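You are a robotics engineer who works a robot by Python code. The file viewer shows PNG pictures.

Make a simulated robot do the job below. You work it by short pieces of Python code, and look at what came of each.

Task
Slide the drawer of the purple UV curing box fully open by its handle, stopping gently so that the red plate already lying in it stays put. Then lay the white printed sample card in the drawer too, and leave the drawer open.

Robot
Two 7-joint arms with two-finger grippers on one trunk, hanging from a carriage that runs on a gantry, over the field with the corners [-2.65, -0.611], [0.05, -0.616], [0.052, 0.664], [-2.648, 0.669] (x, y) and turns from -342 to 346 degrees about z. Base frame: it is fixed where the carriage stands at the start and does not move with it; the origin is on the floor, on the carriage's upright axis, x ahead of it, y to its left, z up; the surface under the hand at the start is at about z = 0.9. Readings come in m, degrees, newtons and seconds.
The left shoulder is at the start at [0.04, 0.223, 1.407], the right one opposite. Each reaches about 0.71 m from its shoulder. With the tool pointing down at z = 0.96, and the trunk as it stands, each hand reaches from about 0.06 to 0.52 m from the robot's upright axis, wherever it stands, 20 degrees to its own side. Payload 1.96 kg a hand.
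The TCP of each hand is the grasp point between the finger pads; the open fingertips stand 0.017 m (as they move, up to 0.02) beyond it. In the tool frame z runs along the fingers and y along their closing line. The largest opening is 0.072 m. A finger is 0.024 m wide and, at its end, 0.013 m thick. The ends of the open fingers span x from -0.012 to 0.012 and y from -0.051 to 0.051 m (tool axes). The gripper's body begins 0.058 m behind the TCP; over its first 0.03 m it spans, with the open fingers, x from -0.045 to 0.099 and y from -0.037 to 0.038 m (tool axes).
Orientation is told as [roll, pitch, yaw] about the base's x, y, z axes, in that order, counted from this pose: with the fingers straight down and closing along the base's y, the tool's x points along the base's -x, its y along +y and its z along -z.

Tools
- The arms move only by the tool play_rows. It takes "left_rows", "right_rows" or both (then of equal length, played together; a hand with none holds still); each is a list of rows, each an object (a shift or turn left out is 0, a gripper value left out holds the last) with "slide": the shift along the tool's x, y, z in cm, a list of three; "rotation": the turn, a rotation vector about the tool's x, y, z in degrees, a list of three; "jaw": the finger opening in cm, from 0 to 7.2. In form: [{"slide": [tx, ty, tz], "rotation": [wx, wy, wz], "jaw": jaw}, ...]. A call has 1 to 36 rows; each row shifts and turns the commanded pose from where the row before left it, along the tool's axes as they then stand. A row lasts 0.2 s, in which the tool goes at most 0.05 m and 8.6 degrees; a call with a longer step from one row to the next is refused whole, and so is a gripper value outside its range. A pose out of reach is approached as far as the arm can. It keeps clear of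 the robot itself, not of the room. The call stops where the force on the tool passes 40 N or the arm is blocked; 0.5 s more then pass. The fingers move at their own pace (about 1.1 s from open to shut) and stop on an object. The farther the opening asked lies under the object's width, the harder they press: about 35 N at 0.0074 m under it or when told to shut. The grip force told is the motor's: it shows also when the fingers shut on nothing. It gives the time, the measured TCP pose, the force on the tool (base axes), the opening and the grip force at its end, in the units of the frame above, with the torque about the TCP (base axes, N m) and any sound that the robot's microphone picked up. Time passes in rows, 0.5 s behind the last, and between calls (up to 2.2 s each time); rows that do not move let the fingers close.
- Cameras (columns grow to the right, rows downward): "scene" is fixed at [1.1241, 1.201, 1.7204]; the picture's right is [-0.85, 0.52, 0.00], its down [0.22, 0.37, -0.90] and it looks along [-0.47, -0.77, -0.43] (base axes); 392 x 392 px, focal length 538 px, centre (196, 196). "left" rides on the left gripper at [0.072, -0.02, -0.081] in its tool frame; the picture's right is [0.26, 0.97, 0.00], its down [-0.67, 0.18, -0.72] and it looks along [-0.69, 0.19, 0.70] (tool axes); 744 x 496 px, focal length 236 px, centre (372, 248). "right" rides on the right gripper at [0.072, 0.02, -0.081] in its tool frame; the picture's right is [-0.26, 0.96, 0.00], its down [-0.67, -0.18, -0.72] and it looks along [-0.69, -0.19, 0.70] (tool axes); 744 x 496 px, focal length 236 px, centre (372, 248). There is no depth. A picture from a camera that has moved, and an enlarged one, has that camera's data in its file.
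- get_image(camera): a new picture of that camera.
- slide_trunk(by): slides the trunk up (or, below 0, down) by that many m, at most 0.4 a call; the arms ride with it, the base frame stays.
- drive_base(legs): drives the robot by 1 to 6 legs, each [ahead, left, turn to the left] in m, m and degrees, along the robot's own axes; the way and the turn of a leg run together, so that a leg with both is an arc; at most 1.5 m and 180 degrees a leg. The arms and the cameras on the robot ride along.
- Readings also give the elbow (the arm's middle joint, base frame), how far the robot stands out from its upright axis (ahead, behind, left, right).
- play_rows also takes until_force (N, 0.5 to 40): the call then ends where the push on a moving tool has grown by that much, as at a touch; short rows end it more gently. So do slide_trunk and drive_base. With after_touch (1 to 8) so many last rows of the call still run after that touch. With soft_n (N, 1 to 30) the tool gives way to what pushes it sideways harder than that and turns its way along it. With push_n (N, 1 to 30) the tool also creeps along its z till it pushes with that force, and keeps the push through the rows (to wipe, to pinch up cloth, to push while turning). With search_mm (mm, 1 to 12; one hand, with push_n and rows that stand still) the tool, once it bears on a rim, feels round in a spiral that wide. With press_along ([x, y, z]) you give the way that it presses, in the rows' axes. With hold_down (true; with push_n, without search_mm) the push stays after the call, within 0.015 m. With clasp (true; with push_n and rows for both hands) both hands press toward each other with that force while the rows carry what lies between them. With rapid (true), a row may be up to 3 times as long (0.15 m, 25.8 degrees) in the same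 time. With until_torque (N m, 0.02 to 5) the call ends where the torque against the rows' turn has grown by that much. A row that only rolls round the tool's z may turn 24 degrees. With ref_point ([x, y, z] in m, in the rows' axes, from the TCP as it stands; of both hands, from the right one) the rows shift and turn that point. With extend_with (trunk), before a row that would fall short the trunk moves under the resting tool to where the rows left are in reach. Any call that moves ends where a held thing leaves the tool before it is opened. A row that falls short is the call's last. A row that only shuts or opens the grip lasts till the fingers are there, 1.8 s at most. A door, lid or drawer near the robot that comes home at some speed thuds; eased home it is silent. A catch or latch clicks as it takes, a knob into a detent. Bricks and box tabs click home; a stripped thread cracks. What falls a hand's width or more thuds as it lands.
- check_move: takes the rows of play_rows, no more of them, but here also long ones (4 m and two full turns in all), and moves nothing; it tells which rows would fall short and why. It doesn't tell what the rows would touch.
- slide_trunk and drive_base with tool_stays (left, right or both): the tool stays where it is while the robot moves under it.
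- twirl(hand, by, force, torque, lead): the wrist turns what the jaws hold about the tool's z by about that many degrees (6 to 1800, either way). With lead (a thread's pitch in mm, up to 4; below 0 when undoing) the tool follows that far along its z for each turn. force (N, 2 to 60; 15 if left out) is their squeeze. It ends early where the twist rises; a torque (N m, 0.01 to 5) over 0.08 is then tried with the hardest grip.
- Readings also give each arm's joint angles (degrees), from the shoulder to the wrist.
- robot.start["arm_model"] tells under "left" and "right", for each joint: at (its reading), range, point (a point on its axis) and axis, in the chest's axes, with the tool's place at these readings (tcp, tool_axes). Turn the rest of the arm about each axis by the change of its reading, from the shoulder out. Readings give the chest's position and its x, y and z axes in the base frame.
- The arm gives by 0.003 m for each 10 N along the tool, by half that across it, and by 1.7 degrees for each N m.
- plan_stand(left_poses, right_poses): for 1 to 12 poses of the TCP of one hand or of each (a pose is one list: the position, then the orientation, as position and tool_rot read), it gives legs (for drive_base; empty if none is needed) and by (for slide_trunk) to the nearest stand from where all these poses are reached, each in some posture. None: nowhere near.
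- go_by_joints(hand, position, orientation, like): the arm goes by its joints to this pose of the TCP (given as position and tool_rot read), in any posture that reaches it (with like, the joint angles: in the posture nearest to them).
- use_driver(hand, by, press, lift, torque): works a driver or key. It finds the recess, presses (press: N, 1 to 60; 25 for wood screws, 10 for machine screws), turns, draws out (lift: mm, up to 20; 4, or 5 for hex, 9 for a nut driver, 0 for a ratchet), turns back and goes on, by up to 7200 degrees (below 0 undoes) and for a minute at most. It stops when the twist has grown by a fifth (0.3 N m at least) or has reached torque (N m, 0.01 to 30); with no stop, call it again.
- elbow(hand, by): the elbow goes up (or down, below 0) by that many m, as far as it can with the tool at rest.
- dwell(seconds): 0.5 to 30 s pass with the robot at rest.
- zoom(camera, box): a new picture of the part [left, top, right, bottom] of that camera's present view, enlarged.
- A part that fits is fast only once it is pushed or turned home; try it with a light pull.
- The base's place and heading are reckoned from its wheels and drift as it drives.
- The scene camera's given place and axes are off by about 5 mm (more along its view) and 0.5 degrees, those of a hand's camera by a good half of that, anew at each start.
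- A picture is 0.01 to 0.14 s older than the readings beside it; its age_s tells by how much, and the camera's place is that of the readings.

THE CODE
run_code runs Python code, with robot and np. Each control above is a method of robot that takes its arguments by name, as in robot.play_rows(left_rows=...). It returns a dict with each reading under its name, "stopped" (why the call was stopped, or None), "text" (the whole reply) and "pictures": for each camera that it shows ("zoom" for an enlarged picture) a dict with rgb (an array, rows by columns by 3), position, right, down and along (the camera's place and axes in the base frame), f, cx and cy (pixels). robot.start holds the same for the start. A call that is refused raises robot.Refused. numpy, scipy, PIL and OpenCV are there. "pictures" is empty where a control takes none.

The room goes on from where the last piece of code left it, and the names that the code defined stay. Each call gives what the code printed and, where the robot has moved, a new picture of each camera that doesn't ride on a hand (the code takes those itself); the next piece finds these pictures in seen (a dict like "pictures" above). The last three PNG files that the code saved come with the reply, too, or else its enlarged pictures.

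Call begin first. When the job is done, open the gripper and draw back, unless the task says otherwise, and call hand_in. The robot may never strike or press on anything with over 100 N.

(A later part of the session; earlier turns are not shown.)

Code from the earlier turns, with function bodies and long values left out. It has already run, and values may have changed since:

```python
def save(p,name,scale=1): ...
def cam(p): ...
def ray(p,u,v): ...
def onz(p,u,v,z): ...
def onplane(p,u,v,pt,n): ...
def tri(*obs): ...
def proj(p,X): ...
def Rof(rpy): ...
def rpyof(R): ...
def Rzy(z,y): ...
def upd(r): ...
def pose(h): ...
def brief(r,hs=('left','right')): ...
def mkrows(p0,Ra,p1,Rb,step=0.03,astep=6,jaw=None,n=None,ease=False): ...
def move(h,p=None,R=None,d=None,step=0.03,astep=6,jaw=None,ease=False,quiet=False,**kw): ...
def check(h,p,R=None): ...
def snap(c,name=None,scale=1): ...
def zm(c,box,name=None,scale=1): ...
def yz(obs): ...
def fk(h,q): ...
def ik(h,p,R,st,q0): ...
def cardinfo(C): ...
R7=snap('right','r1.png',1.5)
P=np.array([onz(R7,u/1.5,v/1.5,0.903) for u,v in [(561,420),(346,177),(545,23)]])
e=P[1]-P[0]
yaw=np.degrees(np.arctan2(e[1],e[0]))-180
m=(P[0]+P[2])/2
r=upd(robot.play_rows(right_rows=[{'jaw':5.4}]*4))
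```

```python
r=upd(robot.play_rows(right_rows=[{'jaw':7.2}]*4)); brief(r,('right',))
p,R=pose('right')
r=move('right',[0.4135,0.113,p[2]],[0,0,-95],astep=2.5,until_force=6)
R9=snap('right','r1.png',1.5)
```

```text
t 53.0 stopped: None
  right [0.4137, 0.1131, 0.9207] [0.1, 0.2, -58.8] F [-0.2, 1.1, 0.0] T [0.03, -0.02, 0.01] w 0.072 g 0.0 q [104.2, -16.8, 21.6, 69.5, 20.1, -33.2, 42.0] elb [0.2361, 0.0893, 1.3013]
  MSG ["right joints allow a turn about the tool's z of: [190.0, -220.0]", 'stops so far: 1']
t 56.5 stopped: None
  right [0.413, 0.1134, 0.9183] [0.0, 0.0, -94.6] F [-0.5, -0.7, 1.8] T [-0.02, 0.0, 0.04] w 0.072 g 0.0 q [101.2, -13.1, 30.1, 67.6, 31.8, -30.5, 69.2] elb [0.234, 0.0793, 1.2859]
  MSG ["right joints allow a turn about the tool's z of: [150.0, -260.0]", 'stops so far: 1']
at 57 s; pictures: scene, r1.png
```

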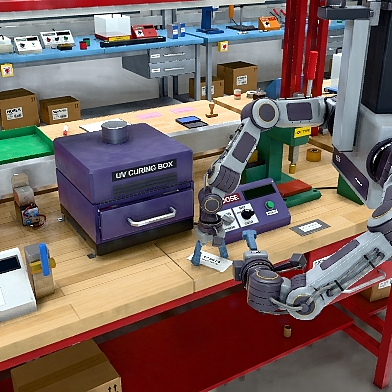

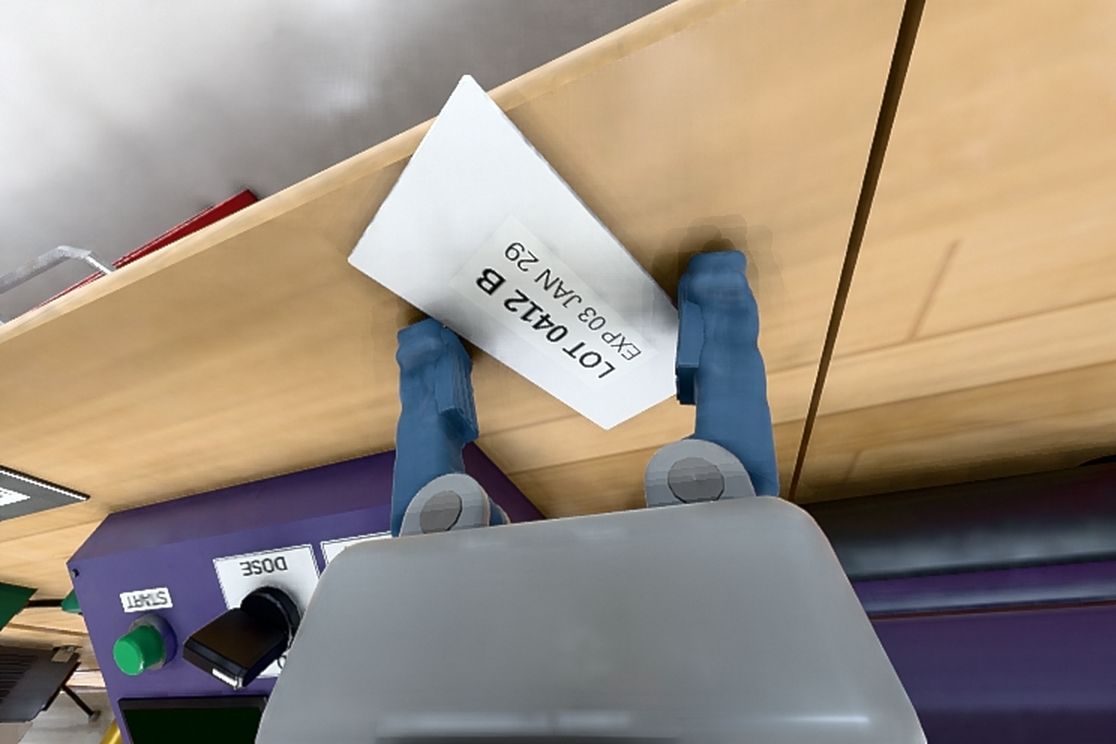

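```python
def card3(p,uv,s=1.5,z=0.903):
    P=np.array([onz(p,u/s,v/s,z) for u,v in uv]);e=P[1]-P[0];yaw=np.degrees(np.arctan2(e[1],e[0]))-180
    m=(P[0]+P[2])/2;print(P.round(4).tolist(),'centre',m.round(4),'yaw',round(yaw,1));return m,yaw
m,yaw=card3(R9,[(608,430),(347,260),(467,73)])
r=move('right',[0.4135,0.113,0.9178],[0,0,-108],astep=2,until_force=6)
R9=snap('right','r1.png',1.5)
```

```text
[[0.4134, 0.0453, 0.903], [0.3619, 0.1554, 0.903], [0.4169, 0.1806, 0.903]] centre [0.4151 0.1129 0.903 ] yaw -64.9
t 58.5 stopped: None
  right [0.4145, 0.1123, 0.9179] [0.1, 0.0, -108.0] F [1.0, 0.7, 4.8] T [0.04, 0.03, 0.08] w 0.0724 g 0.5 q [99.8, -11.9, 33.4, 66.4, 35.9, -29.3, 79.3] elb [0.2339, 0.0768, 1.2802]
  MSG ["right joints allow a turn about the tool's z of: [140.0, -270.0]", 'stops so far: 1']
at 59 s; pictures: scene, r1.png
```

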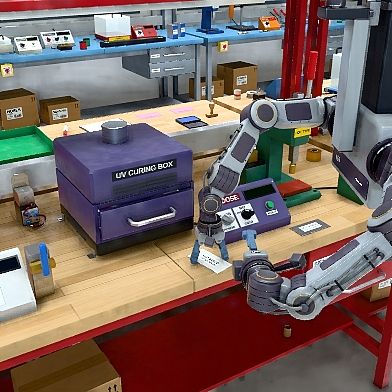

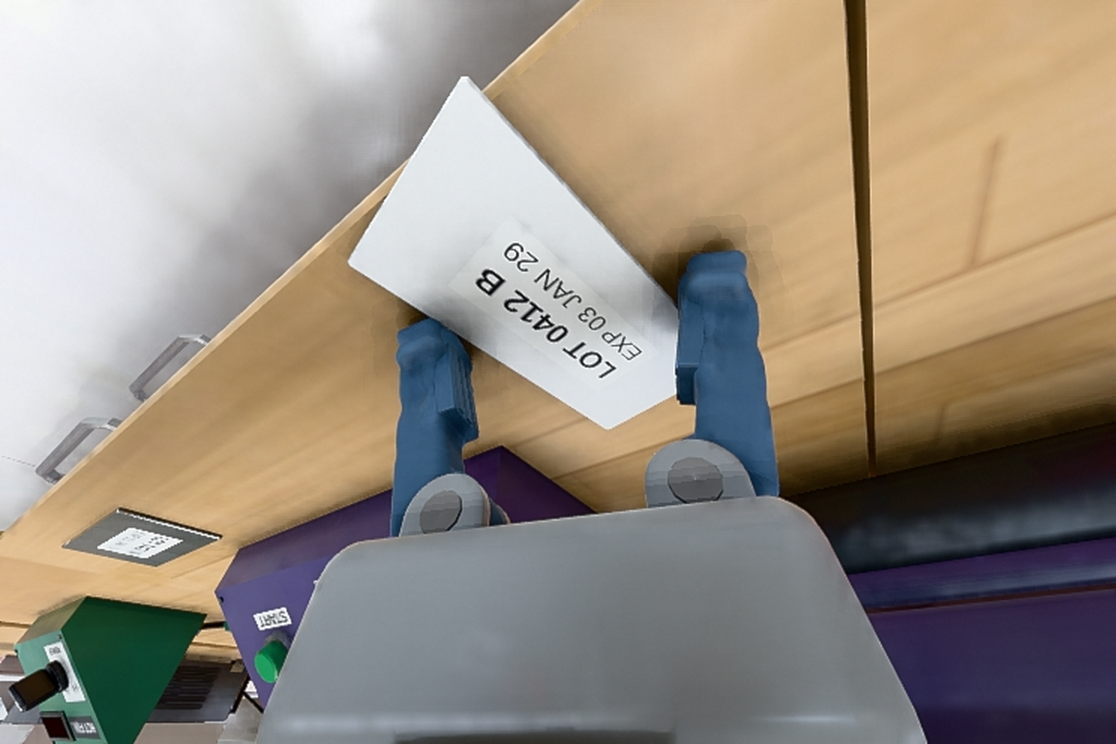

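```python
m,yaw=card3(R9,[(608,430),(347,262),(465,75)])
p,R=pose('right')
r=move('right',[p[0],p[1],0.9183],[0,0,-108+(-90-yaw)],astep=2,until_force=6)
p,R=pose('right')
r=move('right',[p[0],p[1],0.921],[0,0,-90],astep=4)
R9=snap('right','r1.png',1.5)
```

```text
[[0.399, 0.0481, 0.903], [0.3743, 0.1654, 0.903], [0.4329, 0.1774, 0.903]] centre [0.4159 0.1127 0.903 ] yaw -78.1
t 60.2 stopped: None
  right [0.4141, 0.1125, 0.9184] [-0.2, 0.1, -119.9] F [-0.1, -0.7, 3.2] T [0.01, 0.05, 0.07] w 0.0722 g 0.0 q [98.7, -10.8, 36.3, 65.3, 39.6, -28.6, 88.2] elb [0.2361, 0.0714, 1.2778]
  MSG ["right joints allow a turn about the tool's z of: [130.0, -290.0]", 'stops so far: 1']
t 62.3 stopped: None
  right [0.4157, 0.1126, 0.919] [-0.2, -0.2, -90.1] F [0.4, 0.9, -0.3] T [-0.01, 0.0, 0.01] w 0.0722 g 0.1 q [101.6, -13.8, 29.2, 67.4, 30.9, -31.4, 65.5] elb [0.2359, 0.0798, 1.2874]
  MSG ["right joints allow a turn about the tool's z of: [150.0, -260.0]", 'stops so far: 1']
at 62 s; pictures: scene, r1.png
```

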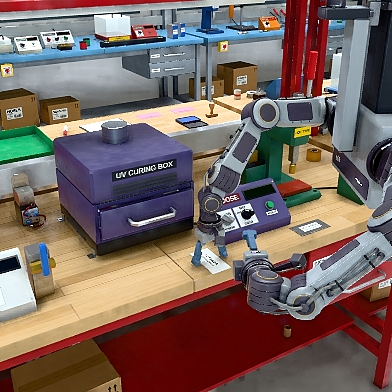

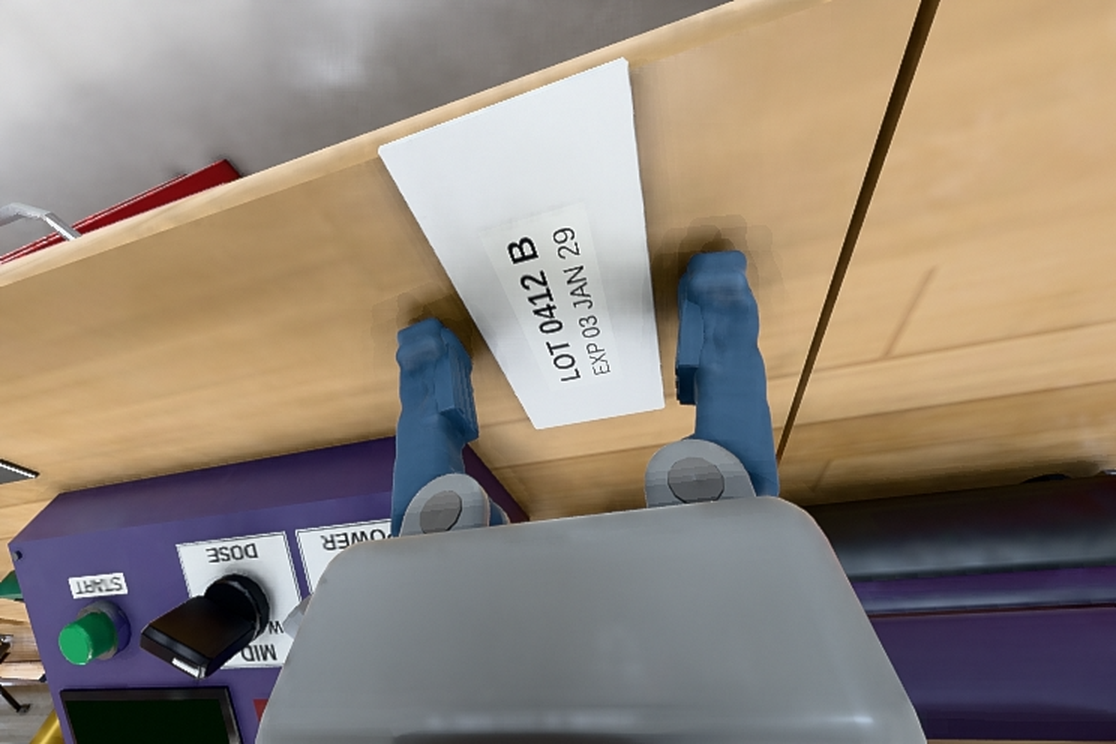

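```python
m,yaw=card3(R9,[(536,429),(378,148),(626,57)])
r=move('right',[m[0],m[1]-0.015,0.9195],[0,0,-90],step=0.004)
r=upd(robot.play_rows(right_rows=[{'jaw':6.0}]*3+[{'jaw':5.5}]*4,push_n=3)); brief(r,('right',))
p,R=pose('right')
r=upd(robot.play_rows(right_rows=[{'slide':[0.2,0,0]}]*10,push_n=3)); brief(r,('right',))
R9=snap('right','r1.png',1.5)
```

```text
[[0.3858, 0.0528, 0.903], [0.3849, 0.1735, 0.903], [0.4443, 0.1742, 0.903]] centre [0.4151 0.1135 0.903 ] yaw -89.6
t 63.6 stopped: None
  right [0.4142, 0.0988, 0.9193] [-0.1, 0.1, -90.1] F [0.2, -0.4, 0.9] T [0.05, -0.03, 0.01] w 0.0722 g 0.1 q [101.7, -11.8, 28.4, 67.7, 30.0, -31.4, 64.0] elb [0.2302, 0.0744, 1.2883]
  MSG ["right joints allow a turn about the tool's z of: [160.0, -260.0]", 'stops so far: 1']
t 66.4 stopped: None
  right [0.4144, 0.0976, 0.9215] [-0.1, 0.1, -90.1] F [-0.7, 0.5, 2.1] T [-0.01, 0.04, 0.0] w 0.0549 g 0.1 q [101.8, -11.8, 28.4, 67.7, 30.0, -31.4, 64.0] elb [0.2302, 0.0744, 1.2883]
  MSG ["right joints allow a turn about the tool's z of: [160.0, -260.0]", 'stops so far: 1']
t 68.9 stopped: None
  right [0.4146, 0.1179, 0.9202] [-0.1, 0.1, -90.0] F [-1.2, -1.7, 3.4] T [-0.01, 0.02, 0.0] w 0.0549 g 0.3 q [101.8, -13.9, 29.8, 68.0, 31.1, -30.9, 65.9] elb [0.2341, 0.0823, 1.2891]
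  MSG ["right joints allow a turn about the tool's z of: [150.0, -250.0]", 'stops so far: 1']
at 69 s; pictures: scene, r1.png
```

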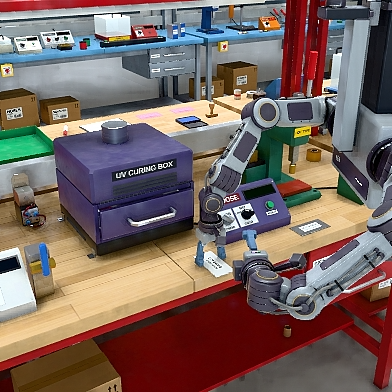

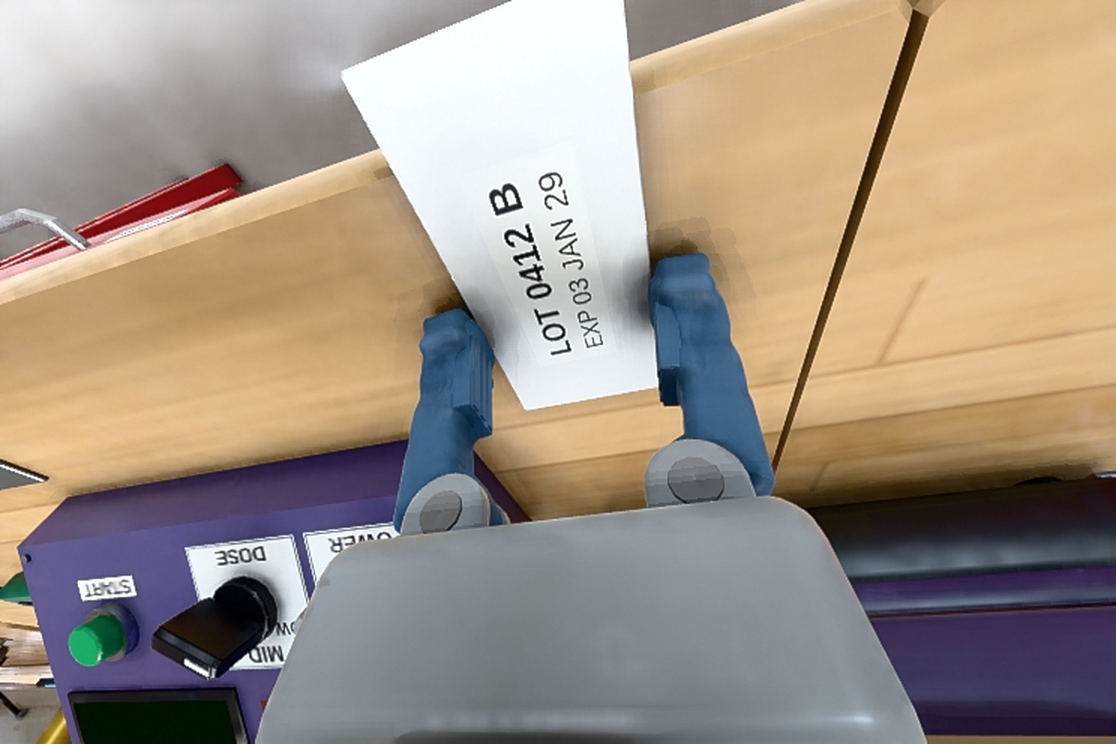

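```python
print(onz(R9,526/1.5,410/1.5,0.903),onz(R9,341/1.5,72/1.5,0.903),onz(R9,378/1.5,149/1.5,0.897),onz(R9,632/1.5,60/1.5,0.897))
r=upd(robot.play_rows(right_rows=[{'slide':[0.2,0,0]}]*13,push_n=3)); brief(r,('right',))
r=upd(robot.play_rows(right_rows=[{'jaw':6.2}]*2+[{'jaw':7.2}]*3)); 
r=move('right',d=[0,0,0.015],step=0.005)
r=move('right',[0.415,0.195,0.94],[0,0,-90],step=0.01)
R9=snap('right','r1.png',1.5)
```

```text
[0.38571564 0.0730112  0.903     ] [0.38530601 0.19372631 0.903     ] [0.3811947  0.17845783 0.897     ] [0.44653586 0.17856477 0.897     ]
t 71.9 stopped: None
  right [0.4146, 0.1443, 0.9213] [0.0, 0.1, -90.0] F [-0.9, -0.4, 2.2] T [-0.04, 0.02, -0.01] w 0.0549 g 0.0 q [101.6, -16.9, 31.5, 67.6, 32.4, -30.6, 68.3] elb [0.2381, 0.0973, 1.2894]
  MSG ["right joints allow a turn about the tool's z of: [150.0, -250.0]", 'stops so far: 1']
t 74.8 stopped: None
  right [0.4147, 0.1444, 0.9364] [-0.1, 0.1, -90.0] F [-0.3, -0.5, 0.2] T [0.02, 0.01, 0.02] w 0.0717 g 0.0 q [104.3, -16.4, 32.7, 69.4, 33.0, -31.5, 68.6] elb [0.2366, 0.0958, 1.2971]
  MSG ["right joints allow a turn about the tool's z of: [140.0, -250.0]", 'stops so far: 1']
t 76.6 stopped: None
  right [0.4128, 0.1955, 0.9376] [0.2, -0.2, -90.0] F [0.7, -1.4, -0.2] T [0.02, -0.03, 0.01] w 0.0717 g 0.1 q [104.1, -22.6, 36.0, 67.8, 35.7, -31.4, 73.2] elb [0.2385, 0.1257, 1.2963]
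  MSG ["right joints allow a turn about the tool's z of: [140.0, -240.0]", 'stops so far: 1']
at 77 s; pictures: scene, r1.png
```

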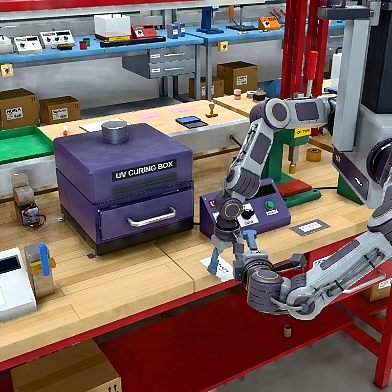

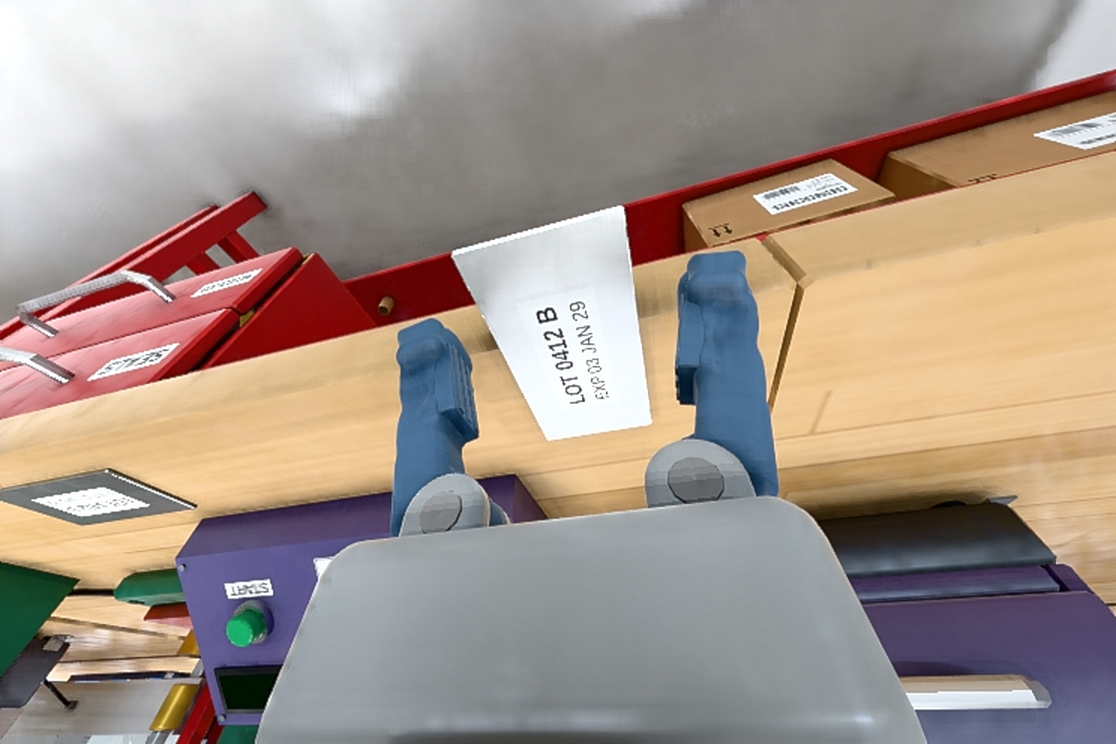

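```python
m,yaw=card3(R9,[(548,441),(451,255),(624,208)])
r=upd(robot.drive_base(legs=[[0,0,12]],tool_stays='right')); brief(r); print(r['robot x, y, heading'],r['chest position'])
R9=snap('right','r1.png',1.5)
check('right',[0.415,0.196,0.905],[0,0,-90])
```

```text
[[0.3794, 0.0977, 0.903], [0.3796, 0.2184, 0.903], [0.44, 0.2184, 0.903]] centre [0.4097 0.1581 0.903 ] yaw -90.1
t 79.0 stopped: None
  left [0.4873, 0.5157, 1.1069] [-79.8, 0.1, -15.5] F [0.2, 0.3, -0.6] T [0.01, -0.01, -0.03] w 0.0721 g 0.0 q [102.2, 67.4, 35.9, 80.5, -44.0, -75.7, 4.9] elb [0.3158, 0.7446, 1.2638]
  right [0.413, 0.1951, 0.9376] [0.4, -0.3, -89.9] F [-0.4, -0.4, 0.9] T [0.03, -0.02, -0.01] w 0.0717 g 0.1 q [107.8, -6.9, 36.8, 85.0, 35.8, -21.4, 79.1] elb [0.2791, 0.099, 1.3185]
  MSG ['stops so far: 1']
[0.0419, 0.3431, -14.9] [0.0443, 0.3445, 1.2614]
check right 1 every row is in reach
at 79 s; pictures: scene, r1.png
```

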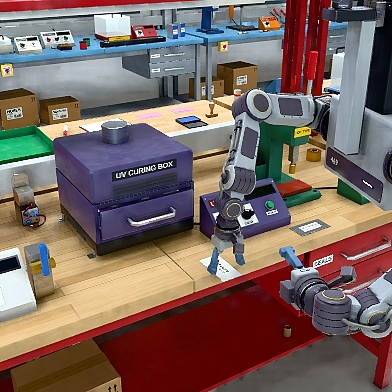

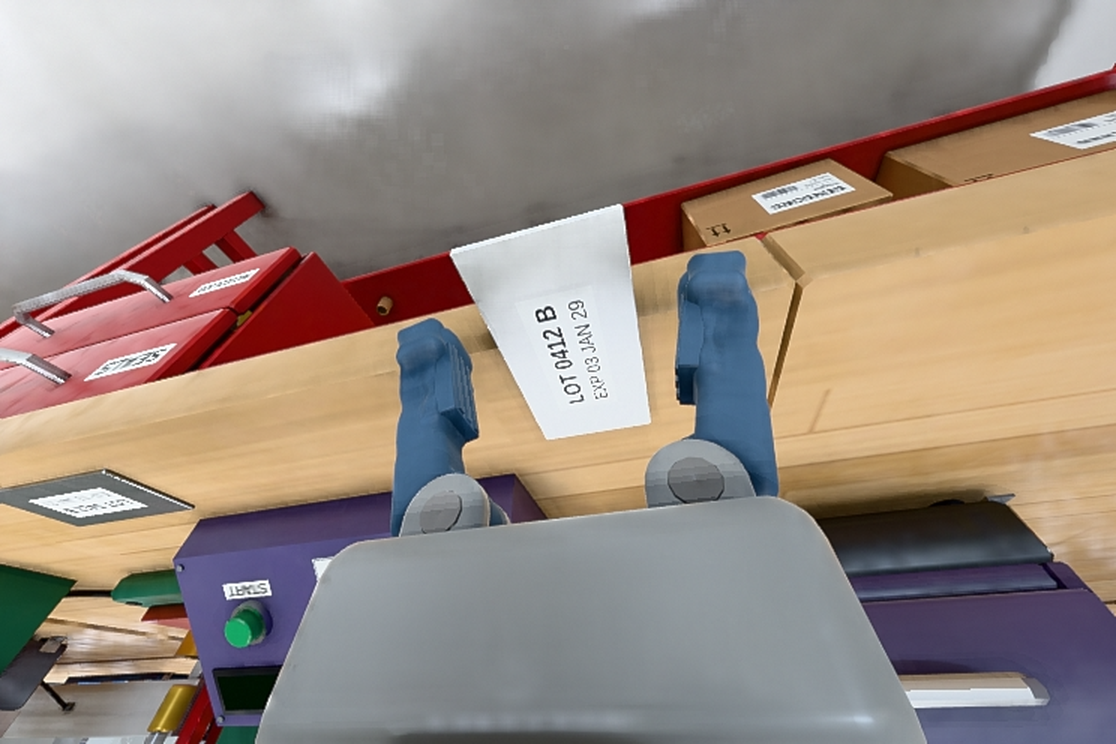

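```python
m,yaw=card3(R9,[(546,440),(449,254),(622,206)])
r=move('right',[m[0],0.196,0.926],[0,0,-90],step=0.003,jaw=7.2)
R10=snap('right','r1.png',1.5)
```

```text
[[0.3792, 0.0982, 0.903], [0.3798, 0.2185, 0.903], [0.4402, 0.2188, 0.903]] centre [0.4097 0.1585 0.903 ] yaw -90.3
t 80.4 stopped: None
  right [0.4115, 0.1958, 0.9259] [-0.2, 0.0, -89.9] F [0.8, 0.0, -0.1] T [-0.01, 0.0, 0.0] w 0.0717 g 0.1 q [105.8, -7.3, 36.2, 84.1, 35.3, -20.7, 78.9] elb [0.2811, 0.1015, 1.3081]
  MSG ["right joints allow a turn about the tool's z of: [120.0, -270.0]", 'stops so far: 1']
at 80 s; pictures: scene, r1.png
```

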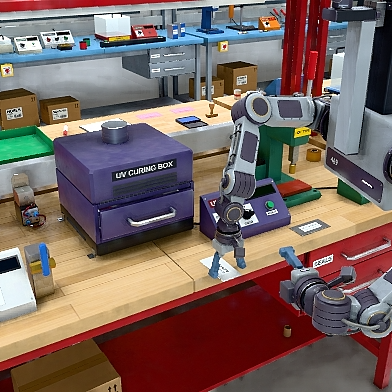

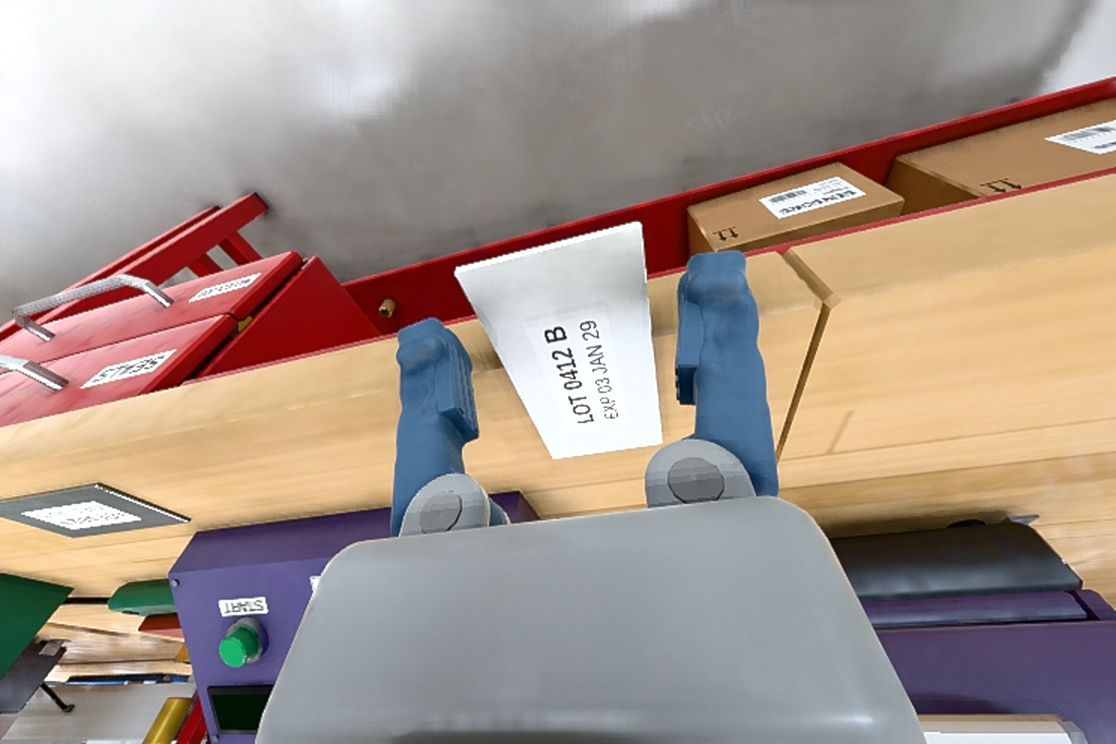

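```python
m,yaw=card3(R10,[(553,459),(454,273),(640,224)])
r=move('right',[m[0]-0.0009,0.196,0.922],[0,0,-90],step=0.002)
p,R=pose('right')
r=move('right',[m[0]-0.0009,0.196,0.9075],R,step=0.0015,until_force=3)
R10=snap('right','r1.png',1.5)
Z8=zm('scene',[195,240,250,295],'z2.png',2)
```

```text
[[0.3803, 0.0981, 0.903], [0.3807, 0.2182, 0.903], [0.4408, 0.2185, 0.903]] centre [0.4106 0.1583 0.903 ] yaw -90.2
t 81.2 stopped: None
  right [0.4088, 0.1971, 0.9225] [-0.1, 0.0, -89.9] F [-0.4, 0.5, 0.3] T [-0.02, 0.01, 0.02] w 0.0717 g 0.1 q [105.5, -7.2, 36.1, 84.4, 35.2, -20.1, 79.0] elb [0.2822, 0.0987, 1.307]
  MSG ["right joints allow a turn about the tool's z of: [120.0, -270.0]", 'stops so far: 1']
t 83.8 stopped: None
  right [0.4106, 0.1954, 0.909] [-0.1, 0.0, -89.9] F [-0.2, -0.4, 0.5] T [-0.03, 0.02, -0.02] w 0.0717 g 0.0 q [102.7, -8.1, 34.9, 81.8, 34.4, -19.5, 78.4] elb [0.2838, 0.103, 1.2941]
  MSG ["right joints allow a turn about the tool's z of: [130.0, -270.0]", 'stops so far: 1']
at 84 s; pictures: scene, r1.png, z2.png
```

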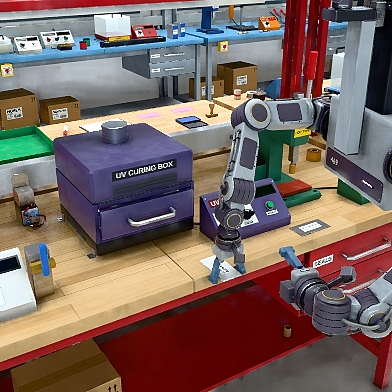

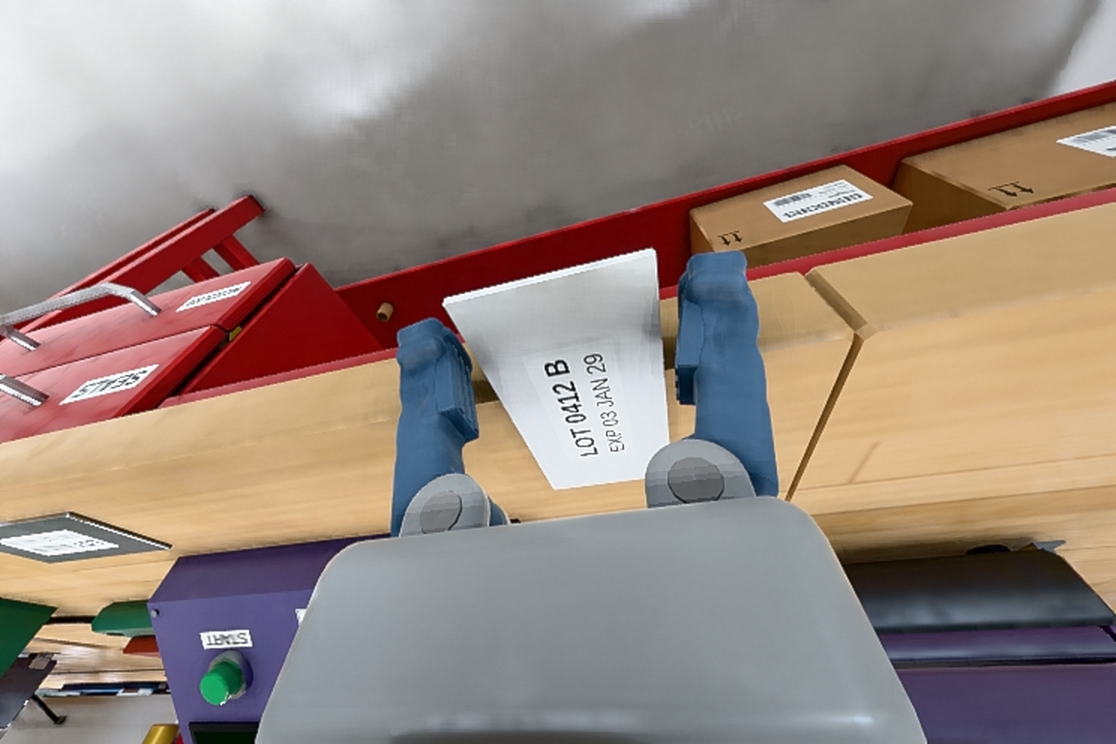

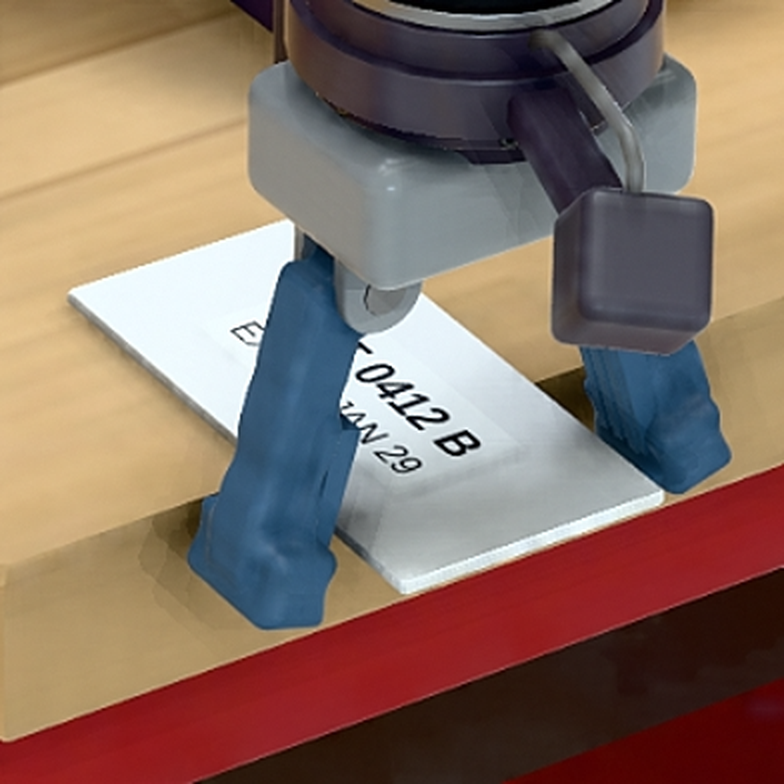

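```python
r=upd(robot.play_rows(right_rows=[{'slide':[0,0,0.075]}]*2+[{'jaw':6.5}]*3)); brief(r,('right',))
for j in [6.1,5.7,5.35]:
    r=upd(robot.play_rows(right_rows=[{'jaw':j}]*3)); brief(r,('right',))
Z8=zm('right',[240,140,540,340],'z1.png',1.5)
Z8=zm('scene',[195,240,250,295],'z2.png',2)
```

```text
t 85.1 stopped: None
  right [0.4088, 0.1954, 0.9055] [-0.1, 0.0, -89.9] F [-0.2, -0.4, 1.0] T [-0.02, 0.0, 0.0] w 0.0645 g 0.1 q [102.3, -8.2, 34.8, 81.4, 34.3, -19.4, 78.3] elb [0.2861, 0.1031, 1.2943]
  MSG ["right joints allow a turn about the tool's z of: [130.0, -270.0]", 'stops so far: 1']
t 85.9 stopped: None
  right [0.4089, 0.1954, 0.9056] [-0.1, 0.0, -89.9] F [0.5, 0.0, 0.6] T [0.01, -0.02, 0.04] w 0.0609 g 1.3 q [102.3, -8.2, 34.8, 81.4, 34.3, -19.4, 78.3] elb [0.2861, 0.1031, 1.2943]
  MSG ["right joints allow a turn about the tool's z of: [130.0, -270.0]", 'stops so far: 1']
t 86.9 stopped: None
  right [0.4089, 0.1954, 0.9055] [-0.1, 0.0, -89.9] F [0.9, -0.4, -0.2] T [0.02, 0.01, -0.02] w 0.0609 g 13.0 q [102.3, -8.2, 34.8, 81.4, 34.3, -19.4, 78.3] elb [0.2861, 0.1031, 1.2943]
  MSG ["right joints allow a turn about the tool's z of: [130.0, -270.0]", 'stops so far: 1']
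t 88.1 stopped: None
  right [0.4089, 0.1954, 0.9055] [-0.1, 0.0, -89.9] F [0.5, 0.3, -1.0] T [0.0, -0.03, 0.01] w 0.0609 g 26.0 q [102.3, -8.2, 34.8, 81.4, 34.3, -19.4, 78.3] elb [0.2861, 0.1031, 1.2943]
  MSG ["right joints allow a turn about the tool's z of: [130.0, -270.0]", 'stops so far: 1']
at 88 s; pictures: scene, z1.png, z2.png
```

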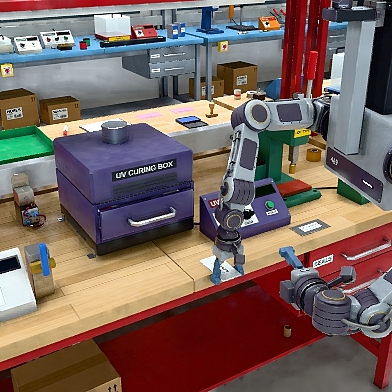

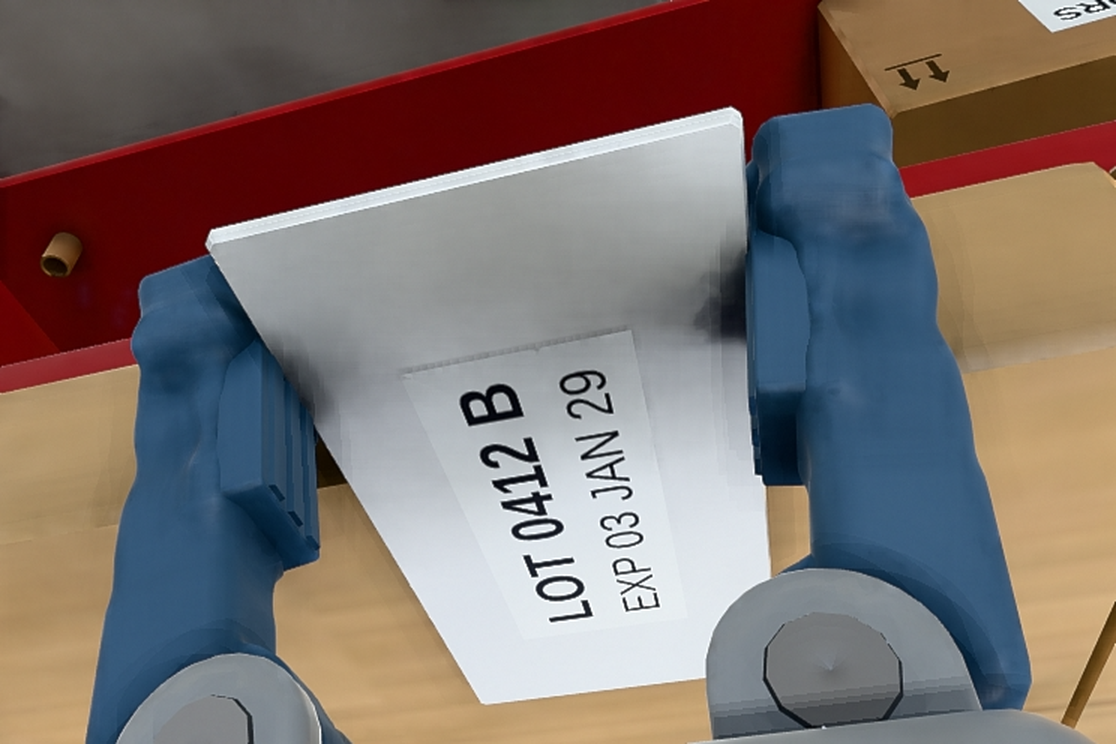

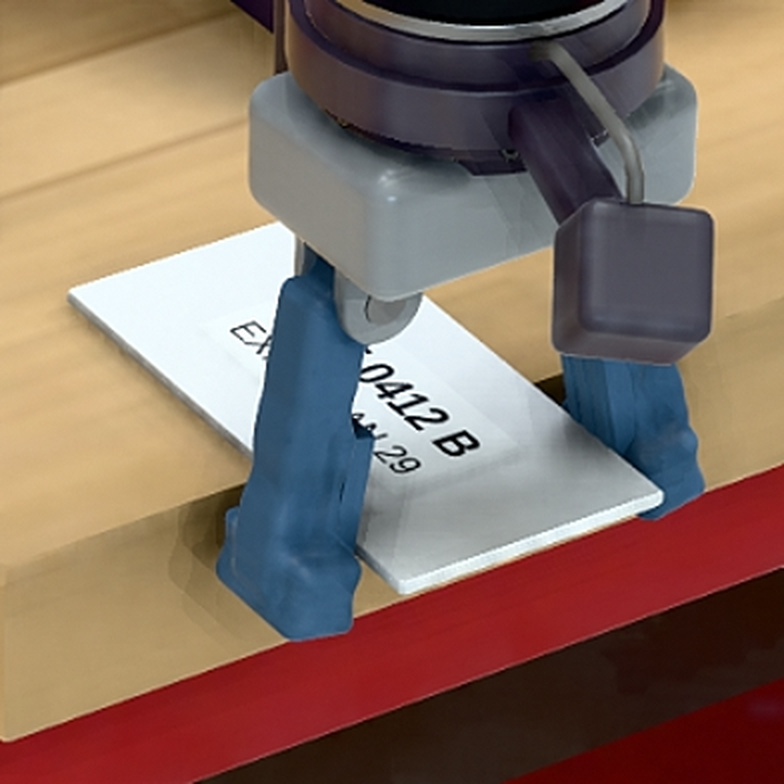

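```python
r=move('right',d=[0,0,0.035],step=0.005,ease=True)
r=move('right',d=[0,-0.03,0.0],step=0.006,ease=True)
ZC=zm('right',[240,140,540,340],'z1.png',1.5)
Z8=zm('scene',[185,220,255,290],'z2.png',2)
for st in [(0.045,0.345,1.26,-15),(0.045,0.345,1.26,-30),(0.045,0.345,1.26,-35)]:
    print(st)
    for p,y in [((0.23,0.13,0.96),-10),((0.25,0.14,0.96),-10),((0.25,0.17,0.96),-40),((0.26,0.2,0.96),-90)]:
        print('  R',p,y,*ik('right',p,Rof([0,0,y]),st,r['right_joint angles']))
    for roll in (-60,-75):
      for p in [(0.517,-0.01,1.008),(0.517,0.25,1.008)]:
        print('  L',roll,p,*ik('left',p,Rof([roll,0,0]),st,r['left_joint angles']))
```

```text
t 90.5 stopped: None
  right [0.4098, 0.1962, 0.9389] [-0.1, 0.1, -89.9] F [-0.1, -0.4, 0.3] T [0.0, 0.01, 0.01] w 0.0609 g 26.5 q [108.4, -6.4, 37.3, 86.3, 35.9, -21.4, 79.3] elb [0.2803, 0.098, 1.3215]
  MSG ["right joints allow a turn about the tool's z of: [120.0, -270.0]", 'stops so far: 1']
t 92.5 stopped: None
  right [0.4092, 0.1653, 0.9393] [-0.1, 0.1, -89.9] F [0.8, 0.5, -0.4] T [0.0, -0.01, -0.02] w 0.0609 g 26.5 q [109.2, -2.2, 34.9, 88.2, 34.5, -20.8, 76.1] elb [0.2757, 0.0809, 1.324]
  MSG ["right joints allow a turn about the tool's z of: [120.0, -270.0]", 'stops so far: 1']
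(0.045, 0.345, 1.26, -15)
  R (0.23, 0.13, 0.96) -10 [114.  22.  41. 138.  47.  10.   7.] 0.0 6.0 [ 0.23 -0.02  1.34]
  R (0.25, 0.14, 0.96) -10 [114.  20.  44. 133.  47.   7.   7.] 0.0 11.0 [ 0.24 -0.01  1.34]
  R (0.25, 0.17, 0.96) -40 [112.  14.  48. 132.  49.   6.  43.] 0.0 12.0 [0.25 0.02 1.34]
  R (0.26, 0.2, 0.96) -90 [109.   8.  53. 128.  52.   4.  97.] 0.0 16.0 [0.27 0.04 1.33]
  L -60 (0.517, -0.01, 1.008) [ 76. -23.  59.  19.   2. -29.   6.] 4.183 0.0 [0.32 0.37 1.19]
  L -60 (0.517, 0.25, 1.008) [ 91.  30.  53.  83.  -6. -20.  -6.] 0.0 53.0 [0.4  0.6  1.25]
  L -75 (0.517, -0.01, 1.008) [ 67. -23.  79.  13.   0. -32. -15.] 4.196 0.0 [0.31 0.37 1.17]
  L -75 (0.517, 0.25, 1.008) [ 81.  31.  55.  77. -24. -26.  -7.] 0.0 54.0 [0.39 0.6  1.21]
(0.045, 0.345, 1.26, -30)
  R (0.23, 0.13, 0.96) -10 [111.  10.  50. 125.  49.   1.  -4.] 0.0 19.0 [ 0.17 -0.02  1.34]
  R (0.25, 0.14, 0.96) -10 [110.   7.  52. 120.  50.  -1.  -4.] 0.0 24.0 [ 0.18 -0.    1.33]
  R (0.25, 0.17, 0.96) -40 [108.   3.  56. 119.  52.  -1.  31.] 0.0 25.0 [0.19 0.02 1.33]
  R (0.26, 0.2, 0.96) -90 [106.  -3.  59. 114.  55.  -2.  84.] 0.0 20.0 [0.21 0.04 1.32]
  L -60 (0.517, -0.01, 1.008) [ 79.  -2.  67.  35.   5. -21.   1.] 0.0 21.0 [0.39 0.36 1.2 ]
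  L -60 (0.517, 0.25, 1.008) [ 94.  55.  49. 100.  -5. -12. -12.] 0.0 44.0 [0.44 0.61 1.25]
  L -75 (0.517, -0.01, 1.008) [ 68.  -0.  79.  32.  -6. -25. -10.] 0.0 23.0 [0.38 0.37 1.16]
  L -75 (0.517, 0.25, 1.008) [ 83.  55.  50.  95. -27. -19. -13.] 0.0 49.0 [0.43 0.61 1.22]
(0.045, 0.345, 1.26, -35)
  R (0.23, 0.13, 0.96) -10 [109.   6.  53. 120.  51.  -1.  -8.] 0.0 24.0 [ 0.15 -0.01  1.33]
  R (0.25, 0.14, 0.96) -10 [108.   3.  54. 115.  52.  -4.  -8.] 0.0 26.0 [0.16 0.   1.33]
  R (0.25, 0.17, 0.96) -40 [107.  -1.  58. 114.  54.  -3.  26.] 0.0 22.0 [0.17 0.02 1.32]
  R (0.26, 0.2, 0.96) -90 [105.  -7.  61. 110.  57.  -4.  79.] 0.0 16.0 [0.19 0.04 1.31]
  L -60 (0.517, -0.01, 1.008) [ 81.  10.  67.  50.   4. -14.   2.] 0.0 33.0 [0.43 0.37 1.21]
  L -60 (0.517, 0.25, 1.008) [ 94.  64.  50. 105.  -3. -11. -15.] 0.0 39.0 [0.44 0.61 1.25]
  L -75 (0.517, -0.01, 1.008) [ 72.  11.  69.  47. -15. -15.  -1.] 0.0 34.0 [0.42 0.38 1.17]
  L -75 (0.517, 0.25, 1.008) [ 83.  63.  49.  99. -27. -18. -16.] 0.0 45.0 [0.44 0.61 1.23]
at 92 s; pictures: scene, z1.png, z2.png
```

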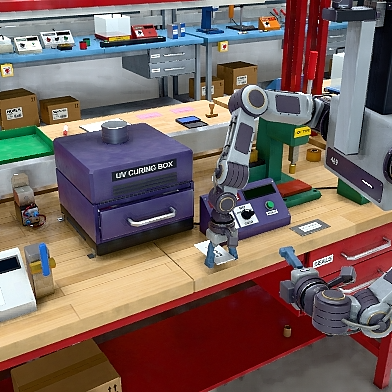

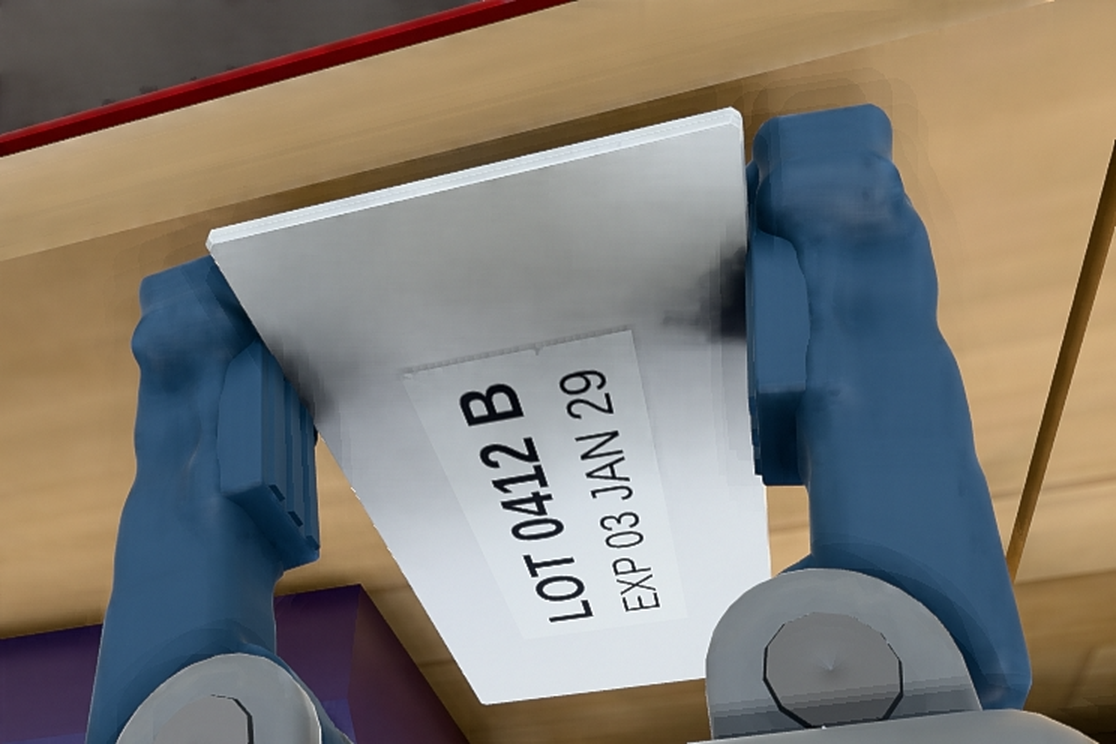

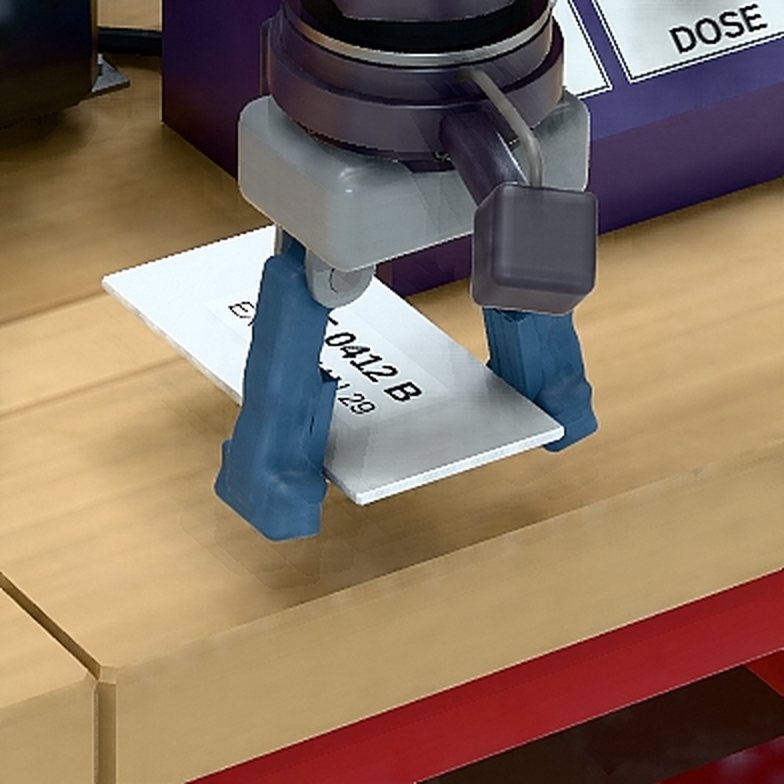

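```python
r=move('right',[0.34,0.14,0.955],[0,0,-10],step=0.012,astep=4,ease=True)
r=upd(robot.drive_base(legs=[[0,0,-18]],tool_stays='right')); brief(r); print(r['robot x, y, heading'],r['chest position'])
r=move('right',[0.235,0.14,0.955],[0,0,-5],step=0.012,astep=4,ease=True)
check('left',[0.518,0.14,1.07],[-68,0,0])
R11=snap('right','r1.png',1.5)
```

```text
t 99.1 stopped: None
  right [0.3393, 0.1395, 0.9554] [0.0, -0.1, -10.2] F [-0.4, 0.9, 0.1] T [0.01, 0.04, -0.01] w 0.0609 g 27.2 q [123.5, -4.2, 21.7, 112.4, 16.0, -11.9, 7.4] elb [0.2553, 0.0859, 1.3824]
  MSG ["right joints allow a turn about the tool's z of: [180.0, -190.0]", 'stops so far: 1']
t 102.3 stopped: None
  left [0.5176, 0.3725, 1.1078] [-79.8, 0.1, -33.3] F [-1.0, 0.6, -0.7] T [0.0, -0.02, 0.01] w 0.0721 g 0.0 q [102.2, 67.4, 35.9, 80.5, -44.0, -75.7, 4.9] elb [0.4237, 0.6416, 1.2635]
  right [0.3401, 0.1407, 0.9556] [-0.1, -0.4, -10.2] F [-0.7, 0.5, 0.6] T [0.0, 0.0, 0.0] w 0.0609 g 26.3 q [119.6, -20.4, 28.6, 93.3, 17.0, -24.1, 1.6] elb [0.1984, 0.1013, 1.359]
  MSG ['stops so far: 1']
[0.0445, 0.3443, -32.8] [0.0443, 0.3446, 1.2614]
t 105.5 stopped: None
  right [0.2359, 0.14, 0.9547] [-0.2, 0.1, -5.3] F [-0.6, 0.2, 0.0] T [-0.01, 0.04, -0.05] w 0.0609 g 26.7 q [121.8, -8.2, 36.6, 120.8, 26.8, -4.4, -2.4] elb [0.1804, 0.0567, 1.3759]
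  MSG ["right joints allow a turn about the tool's z of: [180.0, -140.0]", 'stops so far: 1']
check left 6 every row is in reach
at 106 s; pictures: scene, r1.png
```

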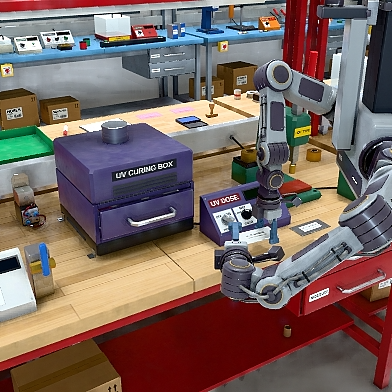

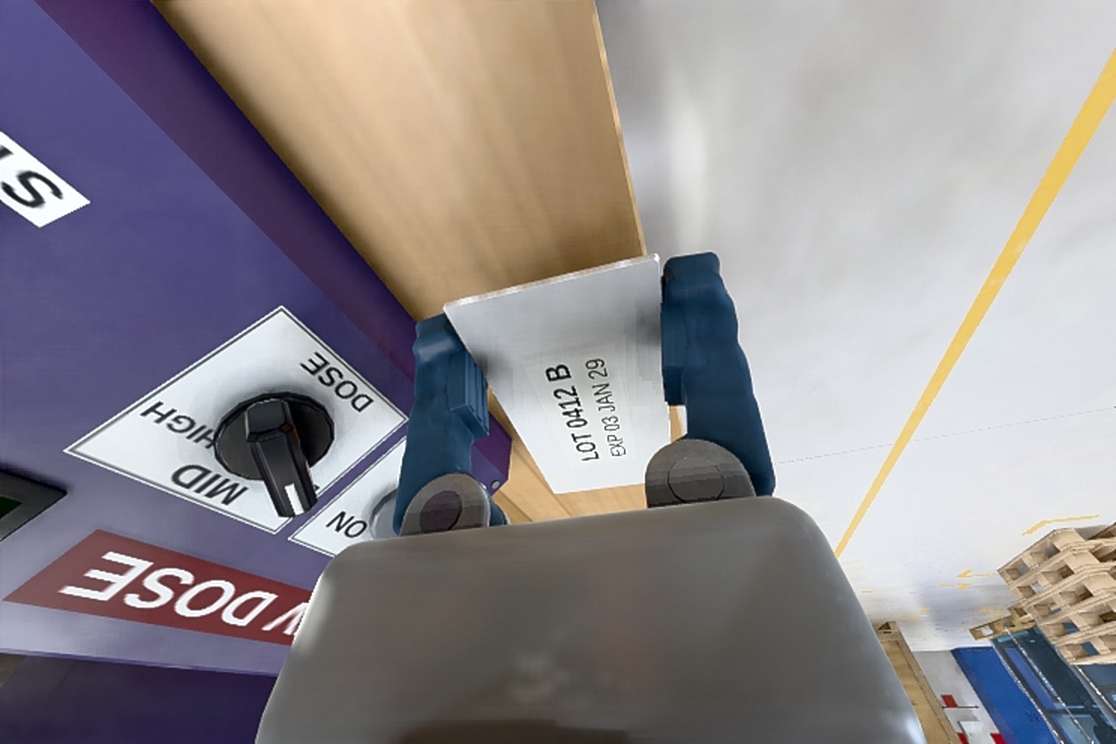

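```python
r=move('left',[0.518,0.17,1.08],[-68,0,0],step=0.02,astep=4,ease=True)
L2=snap('left','l1.png',1.5)
r=move('left',[0.518,0.07,1.04],[-68,0,0],step=0.015,astep=4,ease=True)
L3=snap('left','l2.png',1.5)
for X in [(0.5853,-0.0372,1.012),(0.4492,-0.0385,1.009),(0.5804,-0.0074,1.0093),(0.4528,-0.0146,1.0049)]: print(proj(L2,X)*1.5,proj(L3,X)*1.5)
```

```text
t 109.5 stopped: None
  left [0.5166, 0.1699, 1.0802] [-68.1, -0.1, 0.1] F [-0.2, -0.2, 0.1] T [-0.05, -0.02, 0.02] w 0.0721 g 0.0 q [110.7, 40.0, 30.6, 99.5, -25.7, -5.4, 7.2] elb [0.4537, 0.53, 1.3135]
  MSG ["left joints allow a turn about the tool's z of: [210.0, -180.0]", 'stops so far: 1']
t 112.2 stopped: None
  left [0.519, 0.0687, 1.0391] [-68.0, 0.0, 0.0] F [-0.2, -0.6, 0.4] T [-0.01, -0.02, 0.01] w 0.0721 g 0.0 q [95.1, 20.7, 39.9, 74.6, -24.9, -4.7, 15.4] elb [0.4507, 0.4387, 1.2607]
  MSG ["left joints allow a turn about the tool's z of: [240.0, -220.0]", 'stops so far: 1']
[522.07439301 235.41374894] [511.27878956 307.51728967]
[568.85113687  23.98488235] [577.01580539  23.17421581]
[537.42381687 248.65344605] [531.37566583 332.38577047]
[588.89750251  41.45248537] [610.08491349  51.31086575]
at 112 s; pictures: scene, l1.png, l2.png
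```

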